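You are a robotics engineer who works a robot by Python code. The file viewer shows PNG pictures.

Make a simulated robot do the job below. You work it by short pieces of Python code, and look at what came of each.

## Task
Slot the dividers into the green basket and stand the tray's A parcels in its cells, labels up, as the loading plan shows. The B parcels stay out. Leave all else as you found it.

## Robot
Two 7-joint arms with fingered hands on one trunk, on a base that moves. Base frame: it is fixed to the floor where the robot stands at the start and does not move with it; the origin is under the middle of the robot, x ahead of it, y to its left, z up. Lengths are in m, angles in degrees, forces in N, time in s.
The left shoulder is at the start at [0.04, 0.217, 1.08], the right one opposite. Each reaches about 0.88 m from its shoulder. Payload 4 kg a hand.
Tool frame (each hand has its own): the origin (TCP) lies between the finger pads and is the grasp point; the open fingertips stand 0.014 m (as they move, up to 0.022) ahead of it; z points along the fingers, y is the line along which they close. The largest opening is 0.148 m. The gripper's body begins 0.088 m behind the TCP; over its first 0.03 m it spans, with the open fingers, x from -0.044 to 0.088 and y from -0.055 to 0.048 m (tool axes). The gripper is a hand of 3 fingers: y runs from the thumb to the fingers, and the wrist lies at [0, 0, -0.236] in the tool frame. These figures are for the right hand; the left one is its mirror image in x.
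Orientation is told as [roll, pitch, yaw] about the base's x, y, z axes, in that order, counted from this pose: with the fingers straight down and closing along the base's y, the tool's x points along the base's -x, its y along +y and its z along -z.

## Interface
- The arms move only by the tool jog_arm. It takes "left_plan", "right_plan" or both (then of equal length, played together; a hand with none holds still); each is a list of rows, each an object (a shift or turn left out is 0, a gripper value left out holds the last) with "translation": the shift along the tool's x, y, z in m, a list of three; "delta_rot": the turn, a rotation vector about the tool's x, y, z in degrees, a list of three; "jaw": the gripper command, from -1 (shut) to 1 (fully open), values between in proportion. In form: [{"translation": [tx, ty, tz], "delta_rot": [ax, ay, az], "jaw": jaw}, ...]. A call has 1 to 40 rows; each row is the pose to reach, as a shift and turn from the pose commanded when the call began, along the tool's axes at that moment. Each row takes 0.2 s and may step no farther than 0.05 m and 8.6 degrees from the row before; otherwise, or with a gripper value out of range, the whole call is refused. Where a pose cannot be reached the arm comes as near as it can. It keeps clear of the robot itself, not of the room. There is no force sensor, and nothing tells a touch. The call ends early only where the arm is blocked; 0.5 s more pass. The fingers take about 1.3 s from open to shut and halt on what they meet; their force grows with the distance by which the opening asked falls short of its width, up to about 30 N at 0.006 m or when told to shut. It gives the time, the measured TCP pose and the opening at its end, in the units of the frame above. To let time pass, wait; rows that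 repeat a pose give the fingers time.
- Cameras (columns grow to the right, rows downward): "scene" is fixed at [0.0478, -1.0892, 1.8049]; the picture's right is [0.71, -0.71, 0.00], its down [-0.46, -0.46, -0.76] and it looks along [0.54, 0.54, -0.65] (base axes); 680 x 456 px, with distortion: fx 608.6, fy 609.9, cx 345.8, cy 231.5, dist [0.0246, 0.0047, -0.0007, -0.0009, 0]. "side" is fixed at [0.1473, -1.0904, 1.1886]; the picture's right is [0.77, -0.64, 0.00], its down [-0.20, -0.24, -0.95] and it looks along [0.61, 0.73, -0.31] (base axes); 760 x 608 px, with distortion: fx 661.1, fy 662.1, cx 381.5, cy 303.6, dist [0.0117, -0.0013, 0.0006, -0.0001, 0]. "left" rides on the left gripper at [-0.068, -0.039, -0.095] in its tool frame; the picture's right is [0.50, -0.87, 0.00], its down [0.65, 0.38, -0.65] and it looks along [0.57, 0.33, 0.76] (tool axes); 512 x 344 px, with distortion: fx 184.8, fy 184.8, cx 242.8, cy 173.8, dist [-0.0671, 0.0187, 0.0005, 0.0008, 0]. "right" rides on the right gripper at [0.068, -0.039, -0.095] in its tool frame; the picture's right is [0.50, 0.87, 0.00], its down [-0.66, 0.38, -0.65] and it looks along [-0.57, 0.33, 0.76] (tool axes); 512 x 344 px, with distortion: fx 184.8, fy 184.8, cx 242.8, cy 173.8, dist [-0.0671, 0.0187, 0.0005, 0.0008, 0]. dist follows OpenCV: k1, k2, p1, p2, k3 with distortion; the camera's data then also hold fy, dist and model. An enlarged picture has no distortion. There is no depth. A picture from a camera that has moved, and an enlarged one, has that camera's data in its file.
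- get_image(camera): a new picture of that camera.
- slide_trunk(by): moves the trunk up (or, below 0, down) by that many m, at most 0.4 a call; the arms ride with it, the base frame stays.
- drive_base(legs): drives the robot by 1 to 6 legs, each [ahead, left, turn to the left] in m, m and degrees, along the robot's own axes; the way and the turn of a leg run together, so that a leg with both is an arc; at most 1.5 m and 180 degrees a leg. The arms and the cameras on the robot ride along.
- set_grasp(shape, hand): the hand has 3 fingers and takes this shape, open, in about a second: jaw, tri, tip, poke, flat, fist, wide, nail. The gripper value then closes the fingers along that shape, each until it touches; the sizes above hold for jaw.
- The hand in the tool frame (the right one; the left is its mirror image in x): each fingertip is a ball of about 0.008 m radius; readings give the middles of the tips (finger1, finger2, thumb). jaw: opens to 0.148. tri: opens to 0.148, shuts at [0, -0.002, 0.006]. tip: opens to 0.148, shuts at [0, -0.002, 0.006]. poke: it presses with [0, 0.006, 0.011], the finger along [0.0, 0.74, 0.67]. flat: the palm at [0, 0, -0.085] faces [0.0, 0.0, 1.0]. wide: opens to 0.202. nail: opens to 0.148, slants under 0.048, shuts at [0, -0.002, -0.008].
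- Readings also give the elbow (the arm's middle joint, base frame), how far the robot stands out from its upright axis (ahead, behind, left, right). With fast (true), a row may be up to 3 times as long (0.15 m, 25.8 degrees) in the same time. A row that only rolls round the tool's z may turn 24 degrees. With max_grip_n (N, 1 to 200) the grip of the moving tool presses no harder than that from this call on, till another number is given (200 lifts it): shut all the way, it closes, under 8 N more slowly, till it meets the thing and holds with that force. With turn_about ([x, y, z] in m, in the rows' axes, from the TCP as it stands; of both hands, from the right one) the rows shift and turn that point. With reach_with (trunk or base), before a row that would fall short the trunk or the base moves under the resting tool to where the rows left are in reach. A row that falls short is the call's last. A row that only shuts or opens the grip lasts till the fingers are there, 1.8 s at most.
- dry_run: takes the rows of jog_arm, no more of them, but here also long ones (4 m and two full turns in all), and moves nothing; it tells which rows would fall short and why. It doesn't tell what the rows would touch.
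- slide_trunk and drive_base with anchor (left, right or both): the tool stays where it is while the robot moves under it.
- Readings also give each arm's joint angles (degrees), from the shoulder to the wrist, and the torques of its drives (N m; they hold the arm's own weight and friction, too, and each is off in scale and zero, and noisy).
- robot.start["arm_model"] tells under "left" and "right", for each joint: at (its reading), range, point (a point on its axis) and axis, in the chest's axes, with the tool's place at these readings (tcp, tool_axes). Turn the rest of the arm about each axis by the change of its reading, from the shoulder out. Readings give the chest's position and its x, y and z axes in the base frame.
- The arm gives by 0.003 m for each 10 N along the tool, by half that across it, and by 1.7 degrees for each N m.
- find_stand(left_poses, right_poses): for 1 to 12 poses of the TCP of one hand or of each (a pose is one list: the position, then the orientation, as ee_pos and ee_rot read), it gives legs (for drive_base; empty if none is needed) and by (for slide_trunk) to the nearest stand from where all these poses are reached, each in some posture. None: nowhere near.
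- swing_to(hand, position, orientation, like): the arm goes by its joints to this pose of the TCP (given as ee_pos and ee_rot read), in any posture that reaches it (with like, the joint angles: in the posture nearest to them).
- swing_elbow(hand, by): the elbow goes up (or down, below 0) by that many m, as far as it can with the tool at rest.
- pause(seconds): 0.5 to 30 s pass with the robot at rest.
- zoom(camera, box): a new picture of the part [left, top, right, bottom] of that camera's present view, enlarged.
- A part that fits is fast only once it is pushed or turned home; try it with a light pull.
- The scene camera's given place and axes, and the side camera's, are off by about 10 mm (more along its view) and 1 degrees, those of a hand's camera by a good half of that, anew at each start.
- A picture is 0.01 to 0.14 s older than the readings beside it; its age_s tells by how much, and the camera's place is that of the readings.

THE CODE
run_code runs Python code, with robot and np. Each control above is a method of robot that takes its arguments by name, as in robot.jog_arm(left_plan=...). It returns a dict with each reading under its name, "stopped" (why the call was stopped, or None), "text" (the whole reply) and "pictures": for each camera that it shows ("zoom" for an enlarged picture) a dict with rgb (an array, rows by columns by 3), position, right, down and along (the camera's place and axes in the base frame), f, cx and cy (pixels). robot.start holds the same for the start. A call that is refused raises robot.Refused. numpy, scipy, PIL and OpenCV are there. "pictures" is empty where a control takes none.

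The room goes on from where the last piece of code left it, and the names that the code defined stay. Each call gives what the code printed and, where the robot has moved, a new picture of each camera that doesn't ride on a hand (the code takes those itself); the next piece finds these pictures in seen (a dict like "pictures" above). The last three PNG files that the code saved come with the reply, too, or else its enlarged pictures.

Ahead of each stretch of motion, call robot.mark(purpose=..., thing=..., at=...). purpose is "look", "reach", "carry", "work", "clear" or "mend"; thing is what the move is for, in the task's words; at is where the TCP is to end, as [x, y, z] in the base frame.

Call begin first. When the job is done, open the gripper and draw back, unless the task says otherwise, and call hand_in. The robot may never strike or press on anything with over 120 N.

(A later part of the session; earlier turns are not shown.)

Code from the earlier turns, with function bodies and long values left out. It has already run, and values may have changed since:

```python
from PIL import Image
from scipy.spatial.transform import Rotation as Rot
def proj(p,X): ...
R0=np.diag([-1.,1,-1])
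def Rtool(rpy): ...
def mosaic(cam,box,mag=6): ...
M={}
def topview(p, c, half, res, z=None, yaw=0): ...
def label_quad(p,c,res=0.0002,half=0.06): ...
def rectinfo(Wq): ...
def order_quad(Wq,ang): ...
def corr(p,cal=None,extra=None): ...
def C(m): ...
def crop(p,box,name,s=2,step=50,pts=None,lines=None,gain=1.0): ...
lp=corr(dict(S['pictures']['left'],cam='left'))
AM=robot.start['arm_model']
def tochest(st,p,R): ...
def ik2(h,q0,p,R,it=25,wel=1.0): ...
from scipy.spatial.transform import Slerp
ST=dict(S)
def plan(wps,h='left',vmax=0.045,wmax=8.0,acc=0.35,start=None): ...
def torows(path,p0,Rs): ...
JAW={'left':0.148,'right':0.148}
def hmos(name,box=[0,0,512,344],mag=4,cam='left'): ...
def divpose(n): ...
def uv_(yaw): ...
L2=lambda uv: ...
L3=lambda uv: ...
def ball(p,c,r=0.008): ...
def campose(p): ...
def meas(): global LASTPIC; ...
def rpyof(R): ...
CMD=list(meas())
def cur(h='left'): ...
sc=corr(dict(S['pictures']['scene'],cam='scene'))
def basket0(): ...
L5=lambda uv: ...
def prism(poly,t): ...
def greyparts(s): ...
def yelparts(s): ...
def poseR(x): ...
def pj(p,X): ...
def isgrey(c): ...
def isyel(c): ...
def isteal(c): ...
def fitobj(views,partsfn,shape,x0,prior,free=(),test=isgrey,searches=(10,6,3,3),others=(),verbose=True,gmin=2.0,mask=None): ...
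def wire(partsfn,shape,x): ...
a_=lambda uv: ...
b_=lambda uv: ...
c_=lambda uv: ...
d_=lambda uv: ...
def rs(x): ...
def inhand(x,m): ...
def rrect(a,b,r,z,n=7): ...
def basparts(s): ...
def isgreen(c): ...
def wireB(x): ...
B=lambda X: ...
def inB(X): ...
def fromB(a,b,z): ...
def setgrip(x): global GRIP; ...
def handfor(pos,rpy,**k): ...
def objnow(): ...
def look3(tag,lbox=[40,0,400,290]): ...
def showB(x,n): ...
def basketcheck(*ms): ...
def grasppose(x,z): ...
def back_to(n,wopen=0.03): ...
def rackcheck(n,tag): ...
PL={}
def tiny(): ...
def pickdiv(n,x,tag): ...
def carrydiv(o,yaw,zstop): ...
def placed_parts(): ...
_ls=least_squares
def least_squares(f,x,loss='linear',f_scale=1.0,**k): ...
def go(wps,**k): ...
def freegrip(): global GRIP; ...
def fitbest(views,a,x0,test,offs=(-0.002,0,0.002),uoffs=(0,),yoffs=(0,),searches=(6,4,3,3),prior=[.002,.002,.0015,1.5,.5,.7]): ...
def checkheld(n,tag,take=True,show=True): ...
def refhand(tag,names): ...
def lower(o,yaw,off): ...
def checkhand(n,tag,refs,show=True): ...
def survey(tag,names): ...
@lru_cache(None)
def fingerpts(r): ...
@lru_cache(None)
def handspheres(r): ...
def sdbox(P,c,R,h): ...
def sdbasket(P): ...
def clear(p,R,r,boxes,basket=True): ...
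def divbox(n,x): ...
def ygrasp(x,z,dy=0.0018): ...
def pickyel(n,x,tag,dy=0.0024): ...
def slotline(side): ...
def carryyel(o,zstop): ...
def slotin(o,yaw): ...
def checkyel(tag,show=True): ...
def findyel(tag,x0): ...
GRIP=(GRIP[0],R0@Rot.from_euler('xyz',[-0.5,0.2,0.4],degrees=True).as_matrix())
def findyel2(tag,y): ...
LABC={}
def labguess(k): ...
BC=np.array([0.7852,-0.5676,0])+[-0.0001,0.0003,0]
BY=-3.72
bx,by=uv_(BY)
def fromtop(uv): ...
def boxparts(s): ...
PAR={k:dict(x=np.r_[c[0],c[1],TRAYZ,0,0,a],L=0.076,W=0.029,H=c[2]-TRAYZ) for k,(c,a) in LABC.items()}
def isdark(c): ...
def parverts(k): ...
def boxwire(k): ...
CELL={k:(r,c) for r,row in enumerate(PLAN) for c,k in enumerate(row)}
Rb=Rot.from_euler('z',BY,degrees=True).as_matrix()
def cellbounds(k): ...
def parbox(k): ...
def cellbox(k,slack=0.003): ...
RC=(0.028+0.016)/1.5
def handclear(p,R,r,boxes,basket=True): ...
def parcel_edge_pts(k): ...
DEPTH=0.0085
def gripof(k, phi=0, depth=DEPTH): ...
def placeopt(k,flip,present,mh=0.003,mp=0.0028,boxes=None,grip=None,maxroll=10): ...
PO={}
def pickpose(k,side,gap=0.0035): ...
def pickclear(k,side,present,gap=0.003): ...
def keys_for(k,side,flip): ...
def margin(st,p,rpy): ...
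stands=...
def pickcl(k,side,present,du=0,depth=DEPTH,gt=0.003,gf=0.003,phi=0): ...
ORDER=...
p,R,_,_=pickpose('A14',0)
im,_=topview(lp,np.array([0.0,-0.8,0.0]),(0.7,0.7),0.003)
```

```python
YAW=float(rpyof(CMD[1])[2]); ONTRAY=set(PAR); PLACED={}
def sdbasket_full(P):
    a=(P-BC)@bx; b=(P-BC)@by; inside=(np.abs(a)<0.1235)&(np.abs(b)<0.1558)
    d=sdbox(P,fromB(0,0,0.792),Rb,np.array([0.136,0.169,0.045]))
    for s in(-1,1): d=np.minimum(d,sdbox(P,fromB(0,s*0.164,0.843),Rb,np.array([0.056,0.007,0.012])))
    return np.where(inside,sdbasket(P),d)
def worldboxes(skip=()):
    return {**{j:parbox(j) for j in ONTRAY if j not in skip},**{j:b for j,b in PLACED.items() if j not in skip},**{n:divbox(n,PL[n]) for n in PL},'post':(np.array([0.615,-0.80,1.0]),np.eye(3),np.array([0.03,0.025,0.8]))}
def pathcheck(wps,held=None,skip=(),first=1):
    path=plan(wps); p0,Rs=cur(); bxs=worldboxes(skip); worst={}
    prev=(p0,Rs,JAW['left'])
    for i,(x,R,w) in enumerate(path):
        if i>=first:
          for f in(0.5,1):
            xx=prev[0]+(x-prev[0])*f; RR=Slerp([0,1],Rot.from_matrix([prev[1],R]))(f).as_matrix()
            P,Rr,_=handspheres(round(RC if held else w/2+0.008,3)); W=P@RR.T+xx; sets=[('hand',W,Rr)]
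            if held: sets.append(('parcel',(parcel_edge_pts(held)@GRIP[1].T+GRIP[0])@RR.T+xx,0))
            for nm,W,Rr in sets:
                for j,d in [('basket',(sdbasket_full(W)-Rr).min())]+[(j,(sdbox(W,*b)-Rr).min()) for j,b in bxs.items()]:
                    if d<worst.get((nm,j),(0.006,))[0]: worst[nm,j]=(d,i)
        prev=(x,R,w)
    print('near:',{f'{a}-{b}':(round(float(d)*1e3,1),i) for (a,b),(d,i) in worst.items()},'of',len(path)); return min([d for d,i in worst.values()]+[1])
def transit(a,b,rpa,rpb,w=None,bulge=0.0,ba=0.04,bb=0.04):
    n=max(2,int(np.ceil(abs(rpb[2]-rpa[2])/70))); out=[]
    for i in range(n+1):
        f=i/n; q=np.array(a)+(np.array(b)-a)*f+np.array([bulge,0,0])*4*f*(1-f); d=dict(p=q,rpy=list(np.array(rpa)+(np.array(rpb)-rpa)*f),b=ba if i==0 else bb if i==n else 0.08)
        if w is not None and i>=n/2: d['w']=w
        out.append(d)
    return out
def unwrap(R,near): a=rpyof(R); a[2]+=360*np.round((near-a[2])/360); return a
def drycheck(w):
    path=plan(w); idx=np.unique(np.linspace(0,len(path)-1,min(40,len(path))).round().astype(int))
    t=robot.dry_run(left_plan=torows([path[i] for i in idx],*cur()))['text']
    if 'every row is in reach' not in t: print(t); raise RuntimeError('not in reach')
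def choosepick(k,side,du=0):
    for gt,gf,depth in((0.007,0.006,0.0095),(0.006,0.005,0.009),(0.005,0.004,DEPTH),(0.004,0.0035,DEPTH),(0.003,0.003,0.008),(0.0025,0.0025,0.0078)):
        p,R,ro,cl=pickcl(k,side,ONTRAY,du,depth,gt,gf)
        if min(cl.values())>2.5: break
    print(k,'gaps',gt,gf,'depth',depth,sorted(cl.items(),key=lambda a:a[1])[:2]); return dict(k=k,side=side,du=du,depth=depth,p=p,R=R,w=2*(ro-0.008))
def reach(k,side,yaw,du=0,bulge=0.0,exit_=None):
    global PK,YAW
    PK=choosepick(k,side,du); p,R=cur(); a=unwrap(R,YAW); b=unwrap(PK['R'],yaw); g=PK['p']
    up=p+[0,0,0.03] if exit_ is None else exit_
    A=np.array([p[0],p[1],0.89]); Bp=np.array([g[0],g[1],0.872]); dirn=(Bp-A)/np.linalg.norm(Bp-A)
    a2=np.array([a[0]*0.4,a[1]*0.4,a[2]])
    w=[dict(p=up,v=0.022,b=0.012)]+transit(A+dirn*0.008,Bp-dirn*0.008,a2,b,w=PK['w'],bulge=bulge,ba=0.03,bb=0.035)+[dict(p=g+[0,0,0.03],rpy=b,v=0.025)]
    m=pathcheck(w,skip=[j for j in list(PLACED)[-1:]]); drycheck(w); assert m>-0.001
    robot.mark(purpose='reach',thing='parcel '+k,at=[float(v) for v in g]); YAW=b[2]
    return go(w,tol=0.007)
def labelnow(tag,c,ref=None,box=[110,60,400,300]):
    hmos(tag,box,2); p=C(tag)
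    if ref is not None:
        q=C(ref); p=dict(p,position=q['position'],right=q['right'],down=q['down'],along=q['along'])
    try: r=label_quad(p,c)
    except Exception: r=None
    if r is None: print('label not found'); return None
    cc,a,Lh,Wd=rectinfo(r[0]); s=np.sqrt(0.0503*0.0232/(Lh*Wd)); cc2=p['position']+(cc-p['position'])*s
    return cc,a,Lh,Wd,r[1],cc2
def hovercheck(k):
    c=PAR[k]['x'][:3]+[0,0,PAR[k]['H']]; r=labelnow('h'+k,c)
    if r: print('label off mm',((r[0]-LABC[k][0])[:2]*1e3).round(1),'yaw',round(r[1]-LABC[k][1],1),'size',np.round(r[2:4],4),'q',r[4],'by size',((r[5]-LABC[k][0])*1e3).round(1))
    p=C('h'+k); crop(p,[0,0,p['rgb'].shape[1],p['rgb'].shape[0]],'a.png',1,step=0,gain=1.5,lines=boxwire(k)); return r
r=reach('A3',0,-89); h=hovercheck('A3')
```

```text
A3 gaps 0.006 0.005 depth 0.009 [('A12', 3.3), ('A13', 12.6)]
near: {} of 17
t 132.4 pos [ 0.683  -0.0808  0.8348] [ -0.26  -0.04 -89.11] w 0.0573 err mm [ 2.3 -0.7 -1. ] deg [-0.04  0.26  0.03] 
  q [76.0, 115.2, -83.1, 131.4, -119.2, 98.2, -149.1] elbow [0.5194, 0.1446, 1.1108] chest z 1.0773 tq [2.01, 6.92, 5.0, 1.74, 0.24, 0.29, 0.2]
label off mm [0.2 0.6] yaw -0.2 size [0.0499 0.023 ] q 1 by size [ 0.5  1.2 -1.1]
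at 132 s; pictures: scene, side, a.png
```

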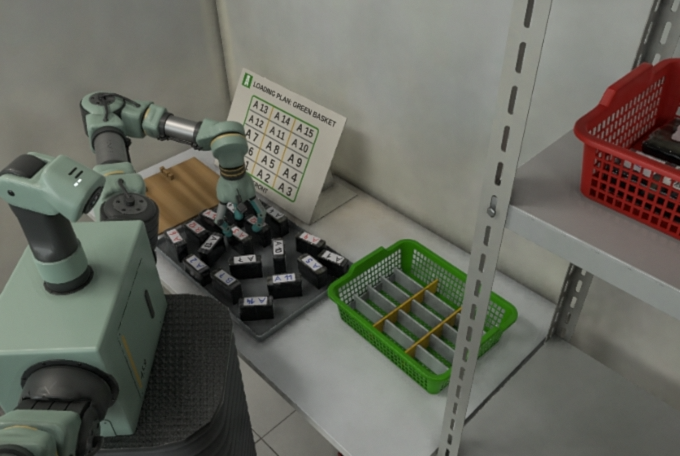

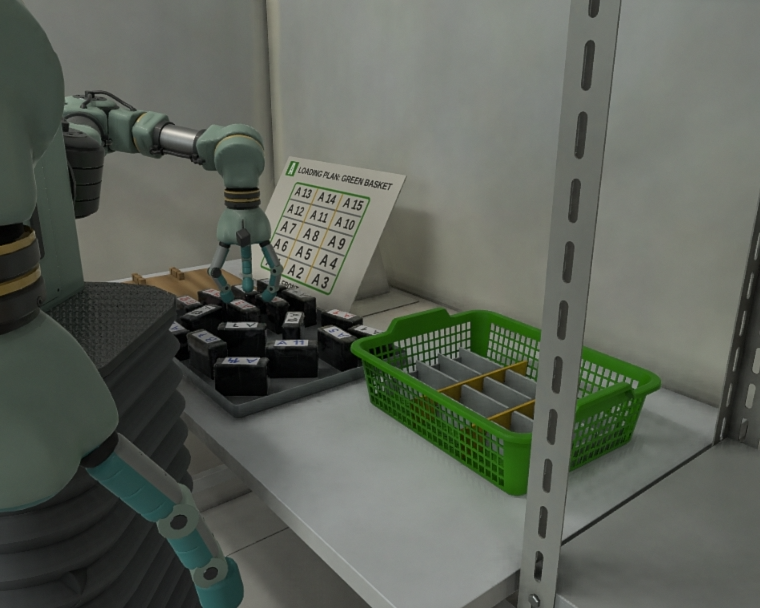

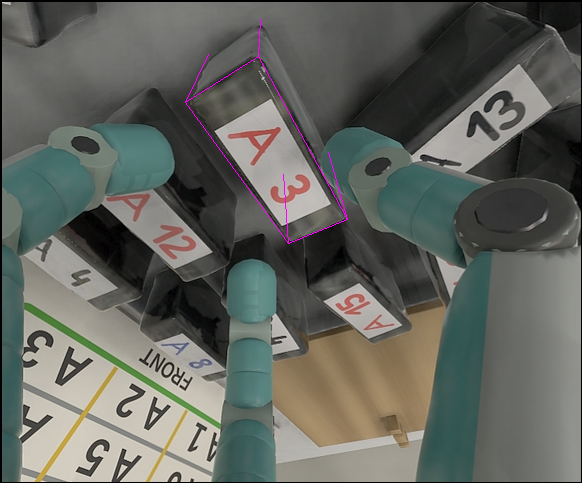

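```python
def grab():
    global GRIP,GREF
    k=PK['k']; P=PAR[k]
    go([dict(p=PK['p']+[0,0,0.017],R=PK['R'],v=0.012,b=0.004),dict(p=PK['p'],R=PK['R'],v=0.012)],grip=0.0,kw=dict(max_grip_n=15),blend=0.3)
    w=ST['left_gripper_width']; tips=np.array(ST['left_fingertips']); print('tips',tips.round(4).tolist())
    assert 0.028<w<0.05, w
    c=P['x'][:3]+[0,0,P['H']]; r=labelnow('g'+k,c); x=P['x'].copy(); GREF=r
    pos,Rm=meas()
    if r and r[4]>0.5:
        d=r[0]-LABC[k][0]; print('label moved mm',(d[:2]*1e3).round(1),'yaw',round((r[1]-LABC[k][1]+90)%180-90,1),np.round(r[2:5],4))
    # in-hand pose: along the length and height from the tray pose, across from the fingertips
    t=Rm.T@(x[:3]-pos); t[1]=(tips[:2,1].mean()+tips[2,1])/2
    GRIP=(t,R0.copy()); print('grip',t.round(4)); ONTRAY.discard(k); PK['wgrip']=w
grab()
p=C('gA3'); crop(p,[0,0,p['rgb'].shape[1],p['rgb'].shape[0]],'a.png',1,step=0,gain=1.5,lines=boxwire('A3'))
```

```text
t 134.5 pos [ 0.6806 -0.0797  0.8055] [ -0.3   -0.04 -89.22] w 0.041 err mm [-0.1  0.4 -0.3] deg [-0.04  0.3  -0.09] 
  q [76.8, 114.6, -89.8, 131.5, -121.1, 92.6, -146.0] elbow [0.519, 0.1434, 1.1047] chest z 1.0753 tq [2.44, 7.18, 4.6, 2.06, 0.3, 0.21, 0.15]
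tips [[-0.0212, 0.0134, 0.0051], [0.0218, 0.0137, 0.0056], [-0.0003, -0.0291, 0.0063]]
label moved mm [1.  0.6] yaw -0.7 [0.0503 0.0232 1.    ]
grip [-0.0004 -0.0078  0.0552]
at 135 s; pictures: scene, side, a.png
```

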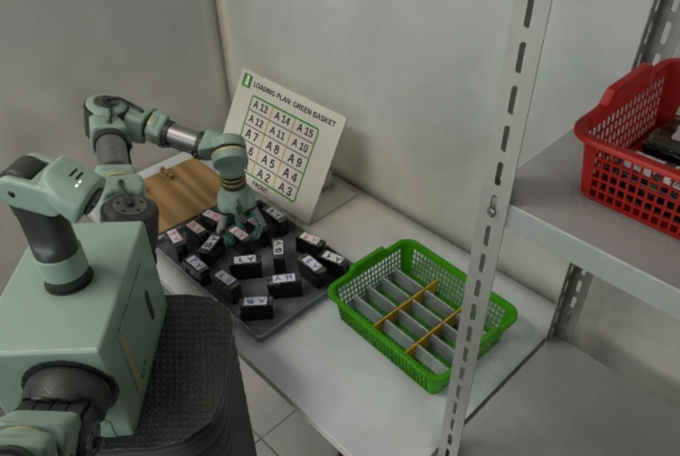

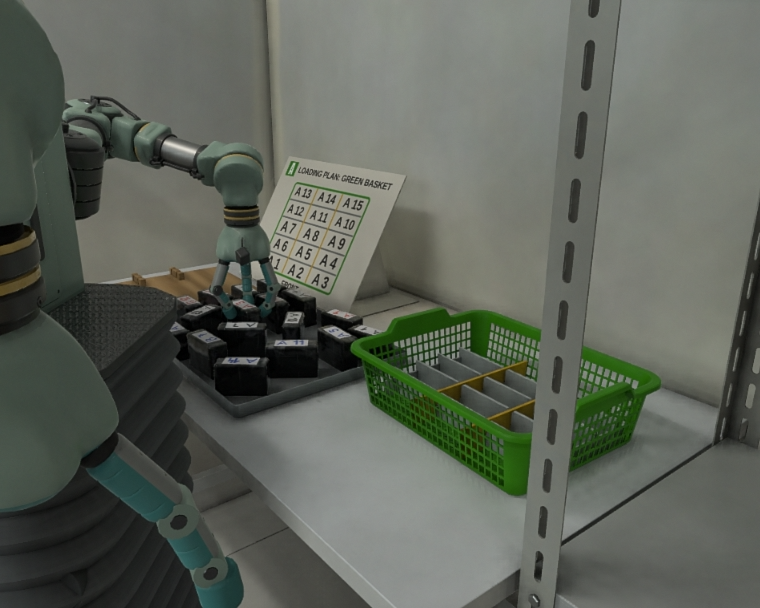

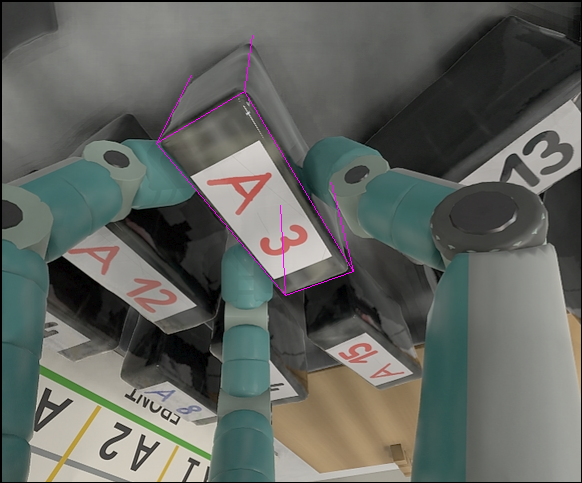

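```python
def carry(flip,yaw,bulge=0.0):
    global PS,YAW
    k=PK['k']; PS=placeopt(k,flip,list(PLACED),boxes=PLACED,grip=(-R0@GRIP[0],R0,RC)); print('place dc',np.round(PS['dc'],1),'z,roll,pitch',PS['v'][2:].round(1),'low',round(PS['low']*1e3,1))
    p,R=cur(); a=unwrap(R,YAW); b=unwrap(PS['R'],yaw); g=PS['p']; zh=0.874+GRIP[0][2]
    hov=g+[0,0,0.8-(0.7507+PS['low'])]; PS['hov']=hov
    A=np.array([p[0],p[1],zh]); Bp=np.array([g[0],g[1],max(zh-0.003,hov[2]+0.04)]); dirn=(Bp-A)/np.linalg.norm(Bp-A)
    w=[dict(p=p+[0,0,0.012],v=0.012,b=0.004),dict(p=p+[0,0,0.066],v=0.03,b=0.012)]+transit(A+dirn*0.02,Bp-dirn*0.004,a,b,bulge=bulge,ba=0.03,bb=0.035)+[dict(p=hov,rpy=b,v=0.025)]
    m=pathcheck(w,held=k,skip=[k],first=2); drycheck(w); assert m>-0.001
    robot.mark(purpose='carry',thing='parcel '+k,at=[float(v) for v in g]); YAW=b[2]
    go(w,tol=0.007); assert abs(ST['left_gripper_width']-PK['wgrip'])<0.005
    return heldcheck(k)
def heldcheck(k):
    c=PAR[k]['x'][:3]+[0,0,PAR[k]['H']]; r=labelnow('c'+k,c,ref='g'+k)
    if r and GREF: print('slip mm',((r[0]-GREF[0])[:2]*1e3).round(1),'yaw',round((r[1]-GREF[1]+90)%180-90,1),'size',np.round(r[2:5],4),'by size',((r[5]-GREF[5])*1e3).round(1))
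    x=objnow(); P=PAR[k]; c=np.array([[a*P['L']/2,b*P['W']/2,0] for a,b in((1,1),(1,-1),(-1,-1),(-1,1),(1,1))]); f=lambda v:v@poseR(x).T+x[:3]
    wl=[f(c+[0,0,P['H']]),f(c)]; u=proj(sc,x[:3]+[0,0,0.04])[0]; z=robot.zoom(camera='scene',box=[int(u[0]-60),int(u[1]-50),int(u[0]+60),int(u[1]+30)])['pictures']['zoom']; z['cam']='scene'
    A=crop(corr(z),[0,0,680,455],None,1,step=0,gain=1.4,lines=wl); b=crop(C('c'+k),[0,0,580,455],None,1,step=0,gain=1.5,lines=wl)
    Image.fromarray(np.hstack([np.array(A),np.array(b)])).save('a.png'); return r
h=carry(1,86)
```

```text
place dc [0.6 1.1] z,roll,pitch [5.6 7.5 1.6] low 2.7
near: {} of 31
t 141.3 pos [ 0.6916 -0.6578  0.8591] [ 7.48  1.8  86.26] w 0.038 err mm [-1.7 -3.5  0.5] deg [-0.2  -0.03 -0.02] 
  q [83.0, 17.4, -71.0, 65.7, -140.1, 126.0, 42.5] elbow [0.688, -0.374, 1.045] chest z 1.0761 tq [25.27, 4.64, 4.99, 3.54, 0.35, 0.23, 0.22]
slip mm [-0.3  1.5] yaw 0.6 size [0.0513 0.0243 1.    ] by size [-1.4 -0.5  2.7]
at 141 s; pictures: scene, side, a.png
```

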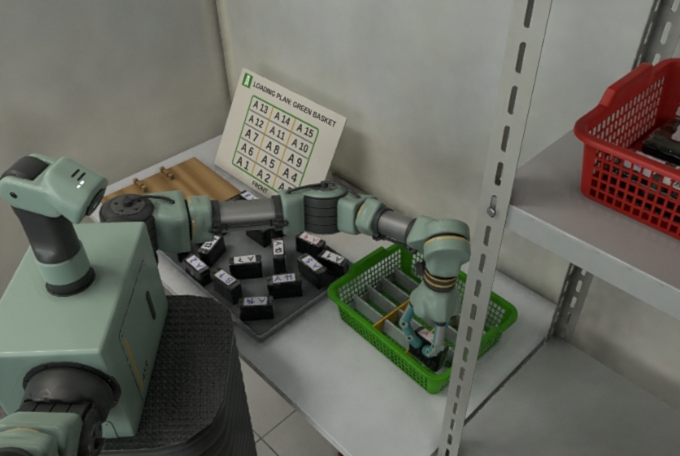

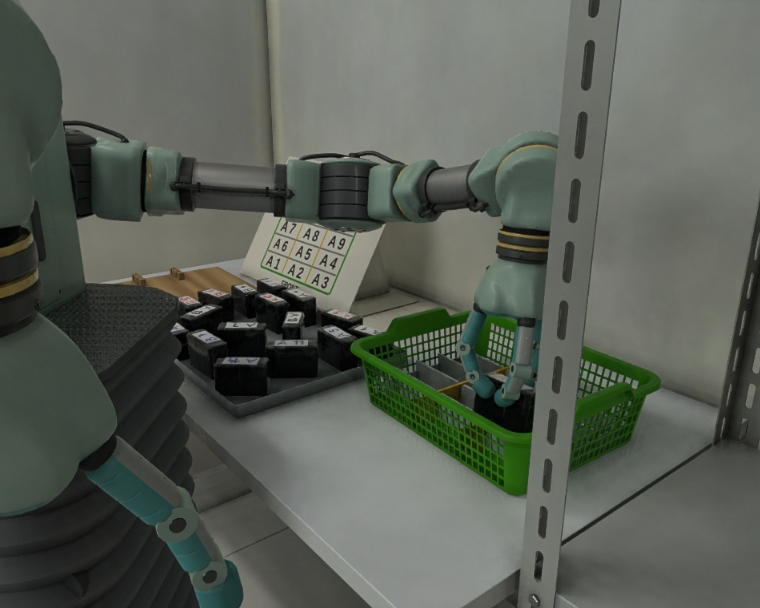

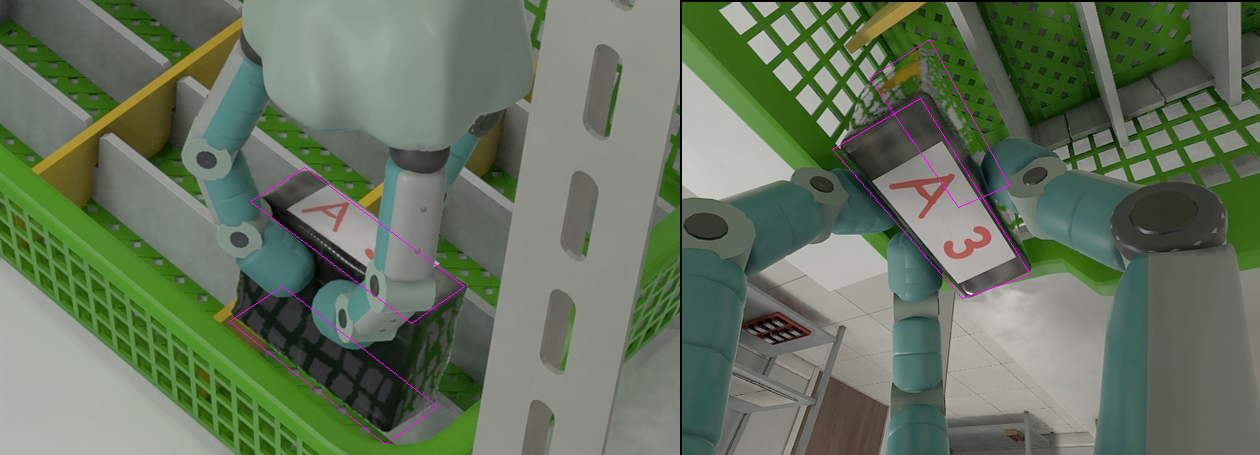

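```python
def labelpnp(p,c,ang):
    r=label_quad(p,c)
    if r is None: return None
    uv=proj(p,order_quad(r[0],ang)); obj=np.array([[a*0.02515,b*0.0116,0] for a,b in[(1,1),(-1,1),(-1,-1),(1,-1)]])
    f=lambda x:np.r_[(proj(p,obj@poseR(x).T+x[:3])-uv).ravel(),x[3:5]/100]
    s=_ls(f,np.r_[c,0,0,ang],x_scale=[1e-3]*3+[1]*3); return s.x,np.abs(s.fun[:8]).max(),r[1]
def refcam(tag,ref):
    q=C(ref); return dict(C(tag),position=q['position'],right=q['right'],down=q['down'],along=q['along'])
k='A3'; c=PAR[k]['x'][:3]+[0,0,PAR[k]['H']]
hmos('cA3',[150,90,330,240],4)
for p in(C('hA3'),C('gA3'),refcam('cA3','gA3')): print(labelpnp(p,c,LABC[k][1]))
print(ST['left_fingertips'])
z=robot.zoom(camera='side',box=[440,350,560,446])['pictures']['zoom']; z['cam']='side'
x=objnow(); P=PAR[k]; cq=np.array([[a*P['L']/2,b*P['W']/2,0] for a,b in((1,1),(1,-1),(-1,-1),(-1,1),(1,1))]); f=lambda v:v@poseR(x).T+x[:3]
crop(corr(z),[0,0,760,608],'a.png',1,step=0,gain=1.5,lines=[f(cq+[0,0,P['H']]),f(cq)])
```

```text
(array([ 0.6728, -0.0785,  0.8071, -0.4787, -0.5734, 91.0988]), np.float64(0.24535175086143113), 1)
(array([ 0.6734, -0.079 ,  0.8082, -0.9125, -0.5381, 90.6184]), np.float64(0.360250584052352), 1)
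(array([ 0.6723, -0.0786,  0.8098, -4.6496, -0.5817, 91.3291]), np.float64(0.7326443029757286), 1)
[[-0.0104, 0.013, 0.0019], [0.0106, 0.0128, 0.0022], [-0.0003, -0.0291, 0.0063]]
at 141 s; pictures: a.png
```

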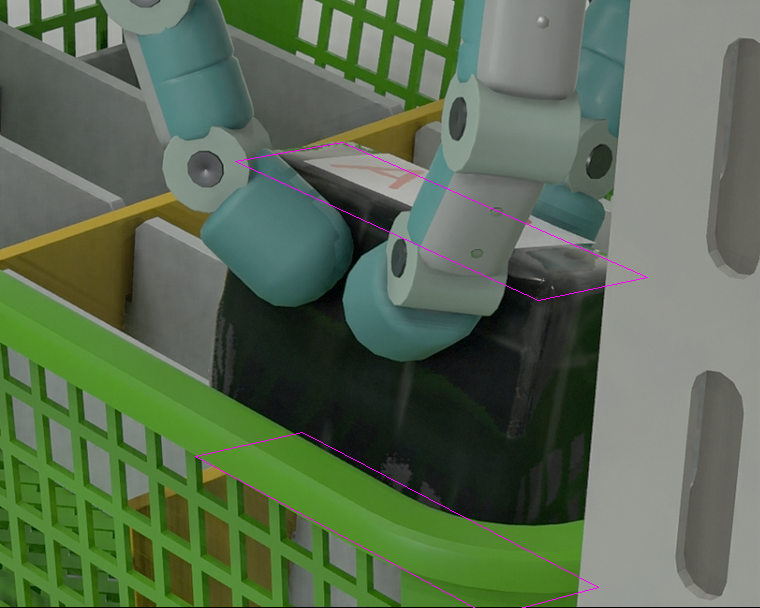

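```python
def Tm(x): T=np.eye(4); T[:3,:3]=poseR(x); T[:3,3]=x[:3]; return T
def updategrip(k):
    global GRIP
    c=PAR[k]['x'][:3]+[0,0,PAR[k]['H']]; a=labelpnp(C('g'+k),c,LABC[k][1]); b=labelpnp(refcam('c'+k,'g'+k),c,LABC[k][1])
    assert a and b and a[1]<2 and b[1]<2 and b[2]>0.4,(a,b)
    D=Tm(b[0])@np.linalg.inv(Tm(a[0])); pos,Rm=PK['handpose']; H=np.eye(4); H[:3,:3]=Rm; H[:3,3]=pos; G=np.eye(4); G[:3,:3]=PK['grip0'][1]; G[:3,3]=PK['grip0'][0]
    G2=np.linalg.inv(H)@D@H@G; GRIP=(G2[:3,3],G2[:3,:3]); print('in hand',GRIP[0].round(4),Rot.from_matrix(R0@GRIP[1]).as_euler('xyz',degrees=True).round(1),'tips',np.array(ST['left_fingertips']).round(3).tolist(),'fit',round(b[1],1),b[2])
def gripopt(): return (-GRIP[1].T@GRIP[0],GRIP[1].T,RC)
def replan(flip,maxroll=11):
    global PS
    k=PK['k']; PS=placeopt(k,flip,list(PLACED),boxes=PLACED,grip=gripopt(),maxroll=maxroll); print('place dc',np.round(PS['dc'],1),'z,roll,pitch',PS['v'][2:].round(1),'low',round(PS['low']*1e3,1),'hand',rpyof(PS['R']).round(1))
def setdown(wrel=0.050):
    k=PK['k']; g=PS['p']; p,R=cur(); z1=g[2]+0.7965-(0.7507+PS['low'])
    w=[dict(p=[g[0],g[1],min(z1,p[2]-0.001)],R=PS['R'],v=0.006,b=0.002),dict(p=g,R=PS['R'],v=0.012)]
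    go(w,blend=0.3)
    robot.mark(purpose='clear',thing='parcel '+k,at=[float(v) for v in g+[0,0,0.06]])
    go([],grip=wrel,blend=0.2); PLACED[k]=cellbox(k)
PK['handpose']=campose(M['gA3']); PK['grip0']=GRIP
updategrip('A3'); replan(1)
setdown()
def cellshot(k):
    x0,x1,y0,y1=cellbounds(k); u=proj(sc,fromB((x0+x1)/2,(y0+y1)/2,0.8))[0]; z=robot.zoom(camera='scene',box=[int(u[0]-60),int(u[1]-45),int(u[0]+60),int(u[1]+35)])['pictures']['zoom']
    hmos('r'+k,[110,60,400,300],2); A=crop(z,[0,0,680,455],None,1,step=0,gain=1.4); b=crop(C('r'+k),[0,0,580,455],None,1,step=0,gain=1.5)
    Image.fromarray(np.hstack([np.array(A),np.array(b)])).save('a.png')
    P=PAR[k]; r=None
    try: r=labelpnp(C('r'+k),fromB((x0+x1)/2,(y0+y1)/2,0.7507+P['H']),BY+90)
    except Exception as e: pass
    if r: print(k,'label rel. cell middle mm',((inB(r[0])-[(x0+x1)/2,(y0+y1)/2,0.7507+P['H']])*1e3).round(1),'tilt',r[0][3:5].round(1),'yaw',round(r[0][5]-BY-90,1),'fit',round(r[1],1),r[2])
    return r
h=cellshot('A3'); print(ST['left_fingertips'])
```

```text
in hand [ 0.0001 -0.0051  0.0535] [3.7 0.  0.7] tips [[-0.01, 0.013, 0.002], [0.011, 0.013, 0.002], [-0.0, -0.029, 0.006]] fit 0.7 1
place dc [-1.6  0.7] z,roll,pitch [ 7.5 11.   3.3] low 2.7 hand [ 7.2  3.3 85.6]
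t 143.7 pos [ 0.6937 -0.6511  0.8135] [ 7.07  2.87 85.69] w 0.038 err mm [0.3 1.4 1.7] deg [ 0.45 -0.19  0.09] 
  q [77.4, 19.1, -68.7, 69.0, -142.5, 122.3, 43.9] elbow [0.6879, -0.3635, 1.0048] chest z 1.0712 tq [25.16, 4.45, 5.08, 3.87, 0.44, 0.42, 0.17]
t 144.9 pos [ 0.6939 -0.6511  0.8132] [ 7.07  2.87 85.7 ] w 0.0479 err mm [0.4 1.  0.9] deg [ 0.32 -0.13  0.07] 
  q [77.4, 19.1, -68.7, 69.0, -142.5, 122.2, 43.9] elbow [0.6879, -0.3635, 1.0048] chest z 1.0712 tq [25.06, 3.91, 4.94, 3.45, 0.39, 0.28, 0.16]
A3 label rel. cell middle mm [13.6 11.6 13. ] tilt [-3.4 -0.4] yaw 1.6 fit 2.6 0.3
[[-0.0162, 0.016, 0.0026], [0.0162, 0.0162, 0.0019], [-0.0001, -0.0324, 0.0044]]
at 145 s; pictures: scene, side, a.png
```

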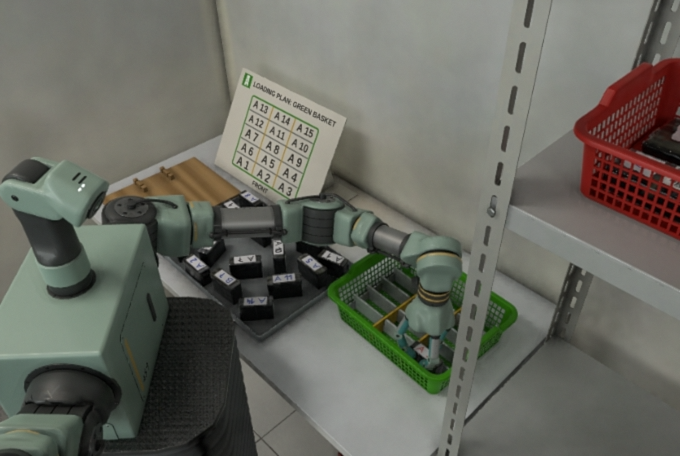

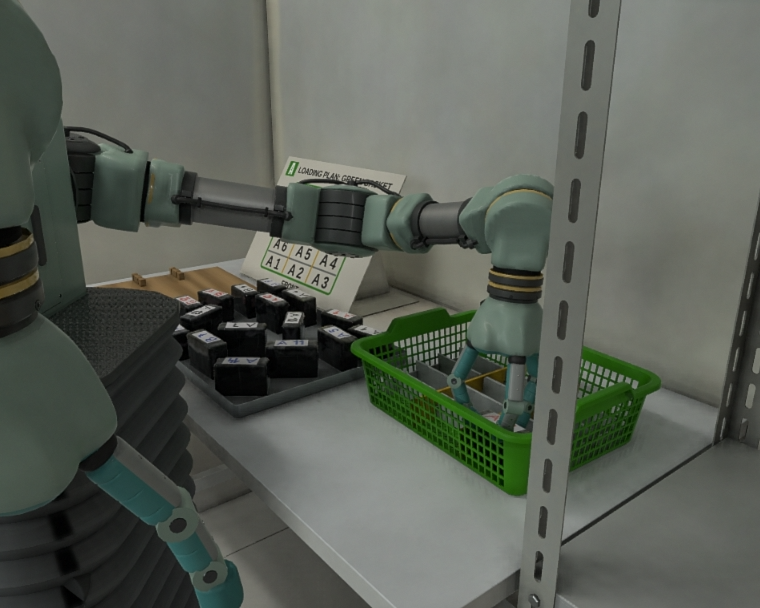

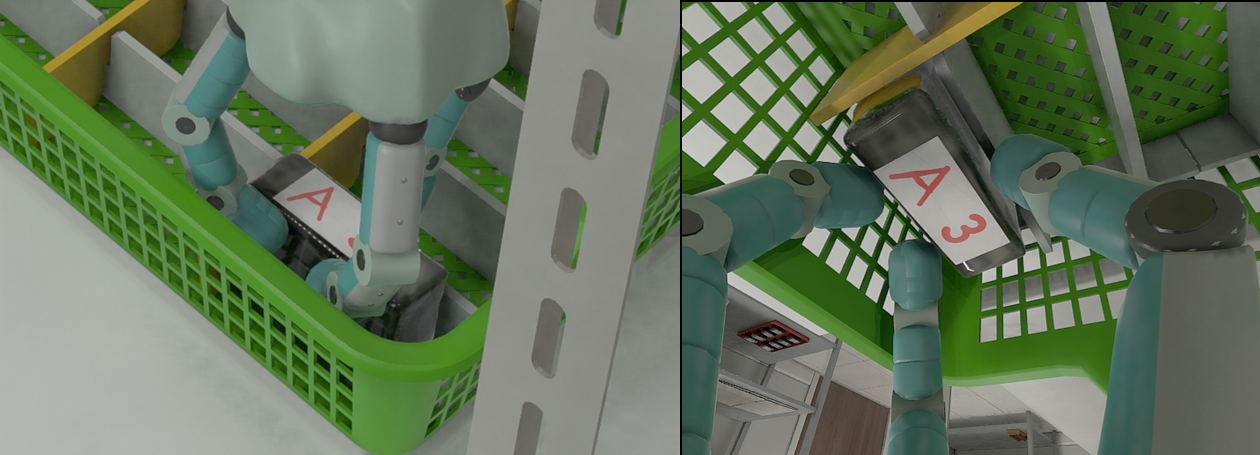

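```python
r=reach('A8',1,90); h=hovercheck('A8'); print(ST['left_fingertips'])
def placedcheck(ks,tag='pc',show=True):
    M['sc'+tag]=mosaic('scene',[335,225,525,385]); p=C('sc'+tag)
    for k in ks:
        x0,x1,y0,y1=cellbounds(k); P=PAR[k]; c=fromB((x0+x1)/2,(y0+y1)/2,0.7507+P['H'])
        try: r=label_quad(p,c,half=0.045)
        except Exception: r=None
        if r is None: print(k,'label not seen'); continue
        cc,a,Lh,Wd=rectinfo(r[0]); print(k,'in cell: off mm',((inB(cc)-inB(c))[:2]*1e3).round(1),'yaw',round(a-BY-90,1),'size',round(Lh,4),round(Wd,4),'q',r[1])
        if r[1]>0.6 and abs(Lh-0.0503)<0.002 and abs(Wd-0.0232)<0.0015 and np.linalg.norm(cc-c)<0.015:
            PLACED[k]=(np.array([cc[0],cc[1],0.7507+P['H']/2]),Rot.from_euler('z',a-90,degrees=True).as_matrix(),np.array([P['W']/2+0.0015,P['L']/2+0.001,P['H']/2]))
    x=basketcheck('sc'+tag)
    if show:
        A=crop(p,[30,30,1130,930],None,0.6,step=0,gain=1.3); h=Image.open('a.png').convert('RGB'); im=Image.new('RGB',(A.width+h.width,max(A.height,h.height))); im.paste(A,(0,0)); im.paste(h,(A.width,0)); im.save('a.png')
placedcheck(['A3'])
```

```text
A8 gaps 0.0025 0.0025 depth 0.0078 [('B4', 2.9), ('A4', 19.0)]
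near: {} of 21
t 149.6 pos [0.7825 0.0243 0.8299] [ 0.23  0.07 90.17] w 0.0494 err mm [ 1.2  2.5 -2.2] deg [-0.07  0.23 -0.03] 
  q [74.9, 113.4, -83.9, 100.3, -115.1, 97.6, 0.8] elbow [0.5275, 0.1362, 1.1085] chest z 1.0727 tq [2.9, 8.27, 5.43, 1.52, 0.27, 0.14, 0.24]
label off mm [1.1 1.1] yaw -0.4 size [0.0497 0.0228] q 0.96 by size [ 0.6  0.3 -1.5]
[[-0.0273, 0.0162, 0.0056], [0.0281, 0.016, 0.0061], [0.0004, -0.0328, 0.0061]]
A3 in cell: off mm [2.4 5.7] yaw -0.4 size 0.0501 0.023 q 1
basket moved mm [-0.   0.2] deg -0.22
at 150 s; pictures: scene, side, a.png
```

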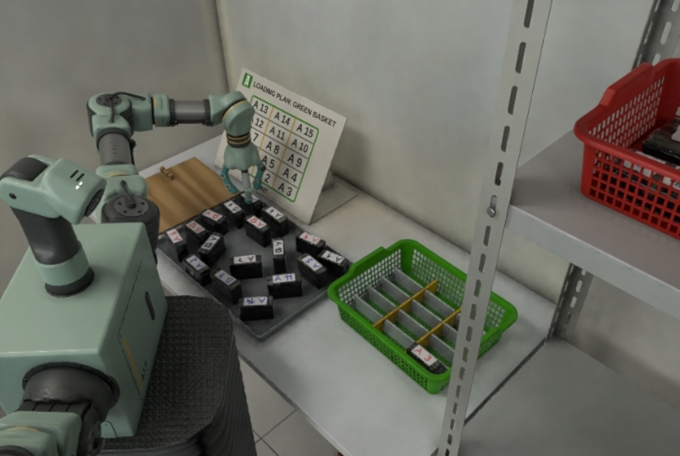

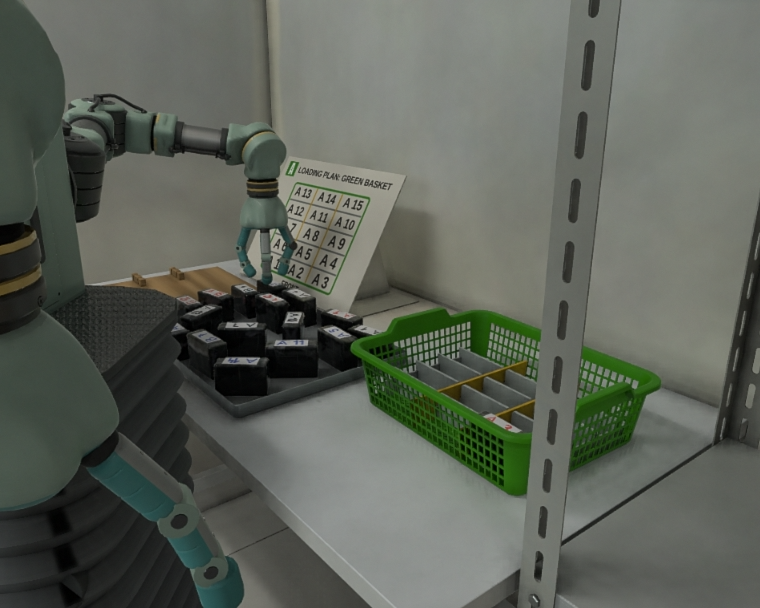

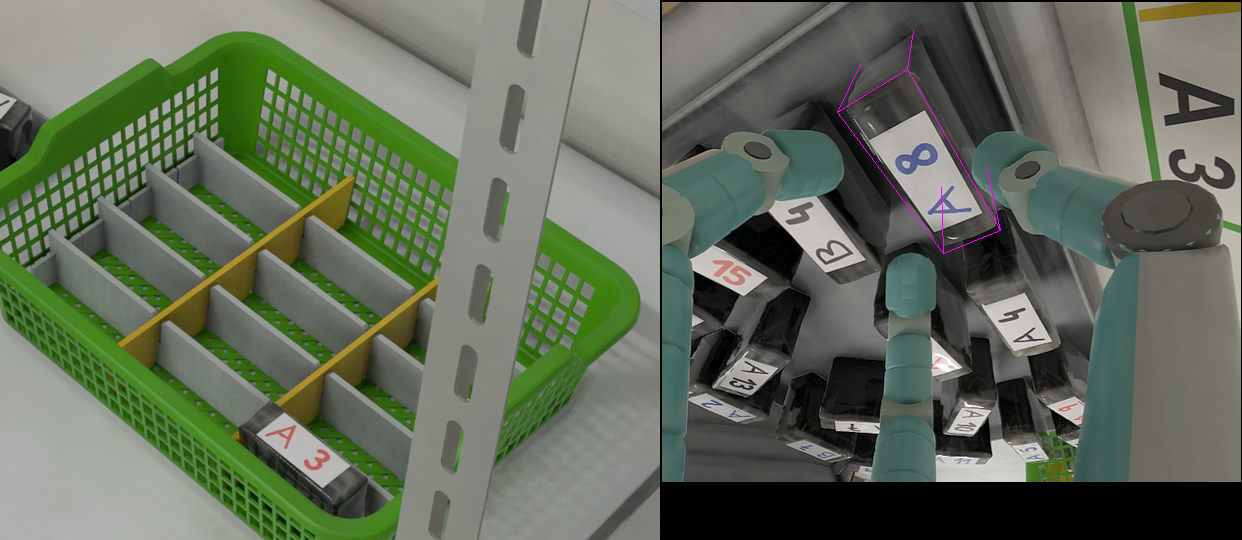

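```python
def grab(force=9,h=None):
    global GRIP,GREF
    k=PK['k']; P=PAR[k]; g=PK['p'].copy()
    if h is not None and h[4]>0.6:
        d=(h[0]-LABC[k][0]); d[2]=0
        if np.linalg.norm(d)<0.006: g+=0.6*d
    go([dict(p=g+[0,0,0.017],R=PK['R'],v=0.012,b=0.004),dict(p=g,R=PK['R'],v=0.012)],grip=0.0,kw=dict(max_grip_n=force),blend=0.3)
    w=ST['left_gripper_width']; tips=np.array(ST['left_fingertips']); print('tips',tips.round(4).tolist())
    assert 0.028<w<0.05, w
    c=P['x'][:3]+[0,0,P['H']]; r=labelnow('g'+k,c,box=[130,70,350,260]); x=P['x'].copy(); GREF=r
    pos,Rm=meas()
    if r and r[4]>0.5:
        d=r[0]-LABC[k][0]; print('label moved mm',(d[:2]*1e3).round(1),'yaw',round((r[1]-LABC[k][1]+90)%180-90,1),np.round(r[2:5],4)); x[:2]+=0.6*d[:2]
    t=Rm.T@(x[:3]-pos); t[1]=(tips[:2,1].mean()+tips[2,1])/2
    GRIP=(t,R0.copy()); print('grip',t.round(4)); ONTRAY.discard(k); PK['wgrip']=w; PK['handpose']=campose(M['g'+k]); PK['grip0']=GRIP
_mos=hmos
def labelnow(tag,c,ref=None,box=[110,60,400,300]):
    hmos(tag,box,2 if tag[0]=='h' else 3); p=C(tag)
    if ref is not None: p=refcam(tag,ref)
    try: r=label_quad(p,c)
    except Exception: r=None
    if r is None: print('label not found'); return None
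    cc,a,Lh,Wd=rectinfo(r[0]); s=np.sqrt(0.0503*0.0232/(Lh*Wd)); return cc,a,Lh,Wd,r[1],p['position']+(cc-p['position'])*s
def heldcheck(k):
    c=PAR[k]['x'][:3]+[0,0,PAR[k]['H']]; hmos('c'+k,[130,70,350,260],3); updategrip(k)
    x=objnow(); P=PAR[k]; c=np.array([[a*P['L']/2,b*P['W']/2,0] for a,b in((1,1),(1,-1),(-1,-1),(-1,1),(1,1))]); f=lambda v:v@poseR(x).T+x[:3]
    wl=[f(c+[0,0,P['H']]),f(c)]; u=proj(sc,x[:3]+[0,0,0.04])[0]; z=robot.zoom(camera='scene',box=[int(u[0]-60),int(u[1]-45),int(u[0]+60),int(u[1]+35)])['pictures']['zoom']; z['cam']='scene'
    A=crop(corr(z),[100,0,580,455],None,.8,step=0,gain=1.4,lines=wl); b=crop(C('c'+k),[0,0,640,568],None,.6408,step=0,gain=1.5,lines=wl)
    im=Image.new('RGB',(A.width+b.width,364)); im.paste(A,(0,0)); im.paste(b,(A.width,0)); im.save('a.png')
grab(9,h); carry(1,86); replan(1)
```

```text
t 152.3 pos [0.7808 0.0227 0.8015] [ 0.22  0.04 90.15] w 0.0385 err mm [-1.1  0.3 -0.6] deg [-0.04  0.22 -0.05] 
  q [79.5, 112.9, -90.9, 100.7, -116.1, 94.3, 2.9] elbow [0.5297, 0.1421, 1.0927] chest z 1.071 tq [2.06, 6.79, 6.39, 1.85, 0.17, 0.29, 0.22]
tips [[-0.0181, 0.014, 0.0034], [0.018, 0.014, 0.0046], [-0.0003, -0.0287, 0.0058]]
label moved mm [ 0.1 -6. ] yaw 0.2 [0.0605 0.0236 0.74  ]
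grip [ 0.0045 -0.0074  0.0511]
place dc [-0. -0.] z,roll,pitch [ 6.6  0.1 -0.1] low 6.5
near: {} of 21
t 157.7 pos [ 0.7794 -0.5642  0.8503] [-0.03 -0.08 86.64] w 0.0381 err mm [-1.3 -0.3 -0.9] deg [-0.08 -0.17  0.36] 
  q [84.2, 32.2, -75.7, 75.3, -140.8, 123.6, 38.9] elbow [0.7236, -0.2936, 1.0456] chest z 1.0721 tq [23.79, 4.49, 5.78, 3.14, 0.25, 0.28, 0.19]
Traceback (most recent call last):
  File "code80", line 31, in <module>
    grab(9,h); carry(1,86); replan(1)
               ~~~~~^^^^^^
  File "code76", line 12, in carry
    return heldcheck(k)
  File "code80", line 26, in heldcheck
    c=PAR[k]['x'][:3]+[0,0,PAR[k]['H']]; hmos('c'+k,[130,70,350,260],3); updategrip(k)
                                                                         ~~~~~~~~~~^^^
  File "code78", line 6, in updategrip
    assert a and b and a[1]<2 and b[1]<2 and b[2]>0.4,(a,b)
           ^^^^^^^^^^^^^^^^^^^^^^^^^^^^^^^^^^^^^^^^^^
AssertionError: ((array([ 0.7911,  0.0213,  0.8107, -4.1155,  8.5139, 93.0241]), np.float64(4.650288270104852), np.float64(0.74)), (array([ 0.79  ,  0.0199,  0.8062,  2.6261,  4.0344, 91.5387]), np.float64(2.469655976416675), np.float64(0.54)))
at 158 s; pictures: scene, side, 861_zoom.png, 862_zoom.png, 863_zoom.png
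```

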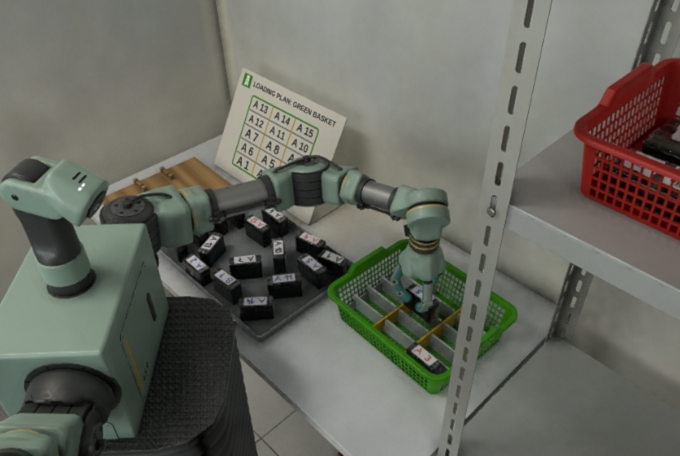

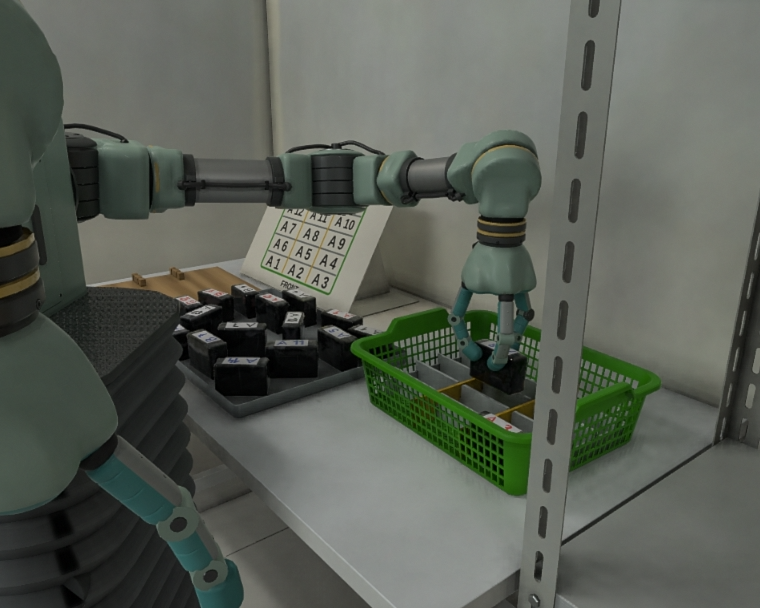

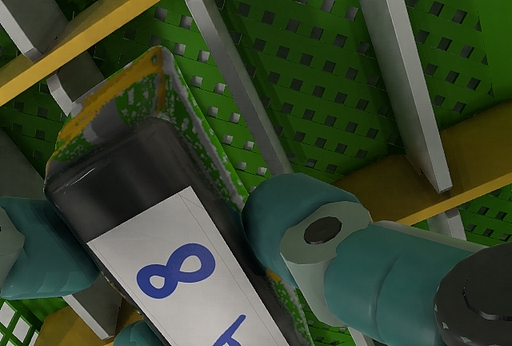

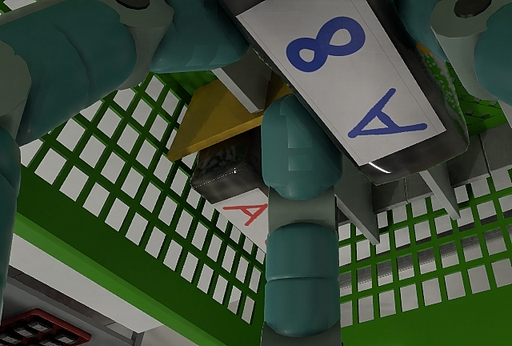

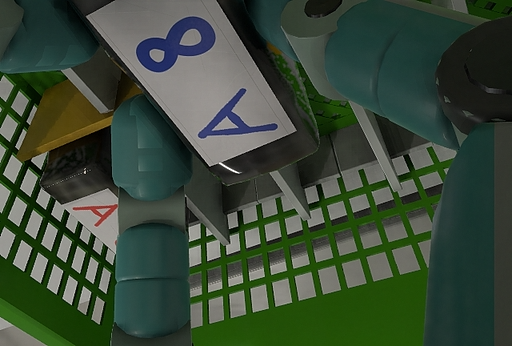

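```python
def labparts(s): return [np.array([[a*0.02515,b*0.0116,z] for a in(-1,1) for b in(-1,1) for z in(0,-1e-5)])]
def labelfit(p,x0,spread=0.003,prior=[.004,.004,.003,4,3,3],searches=(12,6,3,3)):
    im,_=topview(p,np.array(x0[:3]),0.012,0.0004); white=np.percentile(im.min(2),70)
    test=lambda c:(c.min(1)>0.72*white)&((c.max(1)-c.min(1))<0.2*c.max(1))
    offs=(-spread,0,spread) if spread else (0,)
    x,inf=fitbest([p],(labparts,{}),x0,test,offs=offs,uoffs=offs,searches=searches,prior=prior); return x,inf[0]
def lab0(k): return np.r_[LABC[k][0],0,0,LABC[k][1]]
def hovercheck(k):
    hmos('h'+k,[110,60,400,300],2); p=C('h'+k); x,inf=labelfit(p,lab0(k),prior=[.004,.004,.0007,1,1,2]); d=x-lab0(k)
    print('label off mm',(d[:3]*1e3).round(1),d[3:].round(1),inf)
    crop(p,[0,0,p['rgb'].shape[1],p['rgb'].shape[0]],'a.png',0.75,step=0,gain=1.5,lines=boxwire(k)); assert inf[1]>0.7 and np.linalg.norm(d[:2])<0.005; return d
def gripinit(k,tips):
    global GRIP
    P=PAR[k]; xl,inf=labelfit(C('g'+k),lab0(k),prior=[.004,.004,.0007,2,1,3]); d=xl-lab0(k); print('label moved',(d[:3]*1e3).round(1),d[3:].round(1),inf); assert inf[1]>0.7
    pos,Rm=campose(M['g'+k]); x=P['x'].copy(); x[:2]+=d[:2]; t=Rm.T@(x[:3]-pos); t[1]=(tips[:2,1].mean()+tips[2,1])/2
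    GRIP=(t,R0.copy()); print('grip',t.round(4)); PK.update(handpose=(pos,Rm),grip0=GRIP,lab=xl)
def updategrip(k):
    global GRIP
    xl,inf=labelfit(refcam('c'+k,'g'+k),PK['lab'],spread=0.002); assert inf[1]>0.7,(xl,inf)
    D=Tm(xl)@np.linalg.inv(Tm(PK['lab'])); pos,Rm=PK['handpose']; H=np.eye(4); H[:3,:3]=Rm; H[:3,3]=pos; G=np.eye(4); G[:3,:3]=PK['grip0'][1]; G[:3,3]=PK['grip0'][0]
    G2=np.linalg.inv(H)@D@H@G; GRIP=(G2[:3,3],G2[:3,:3]); print('in hand',GRIP[0].round(4),Rot.from_matrix(R0@GRIP[1]).as_euler('xyz',degrees=True).round(1),'tips',np.array(ST['left_fingertips']).round(3).tolist(),'fit',inf)
def grab(force=9,d=None):
    k=PK['k']; g=PK['p'].copy()
    if d is not None: g[:2]+=0.6*d[:2]
    go([dict(p=g+[0,0,0.017],R=PK['R'],v=0.012,b=0.004),dict(p=g,R=PK['R'],v=0.012)],grip=0.0,kw=dict(max_grip_n=force),blend=0.3)
    w=ST['left_gripper_width']; tips=np.array(ST['left_fingertips']); print('tips',tips.round(3).tolist()); tiny()
    assert 0.028<w<0.05, w
    hmos('g'+k,[130,70,350,260],3); PK['wgrip']=w; ONTRAY.discard(k); gripinit(k,tips)
gripinit('A8',np.array([[-0.0181, 0.014, 0.0034], [0.018, 0.014, 0.0046], [-0.0003, -0.0287, 0.0058]]))
heldcheck('A8'); replan(1)
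```

```text
label moved [ 0.3 -0.8  0.5] [1.9 0.4 0.3] (148, 0.97)
grip [ 0.0013 -0.0074  0.0519]
in hand [ 0.0011 -0.0069  0.0516] [ 1.2 -0.2  0.3] tips [[-0.018, 0.013, 0.003], [0.017, 0.013, 0.004], [-0.0, -0.029, 0.006]] fit (150, 0.99)
place dc [ 0. -0.] z,roll,pitch [ 6.1  1.3 -0.2] low 5.7 hand [ 0.1 -0.  86. ]
at 158 s; pictures: a.png
```

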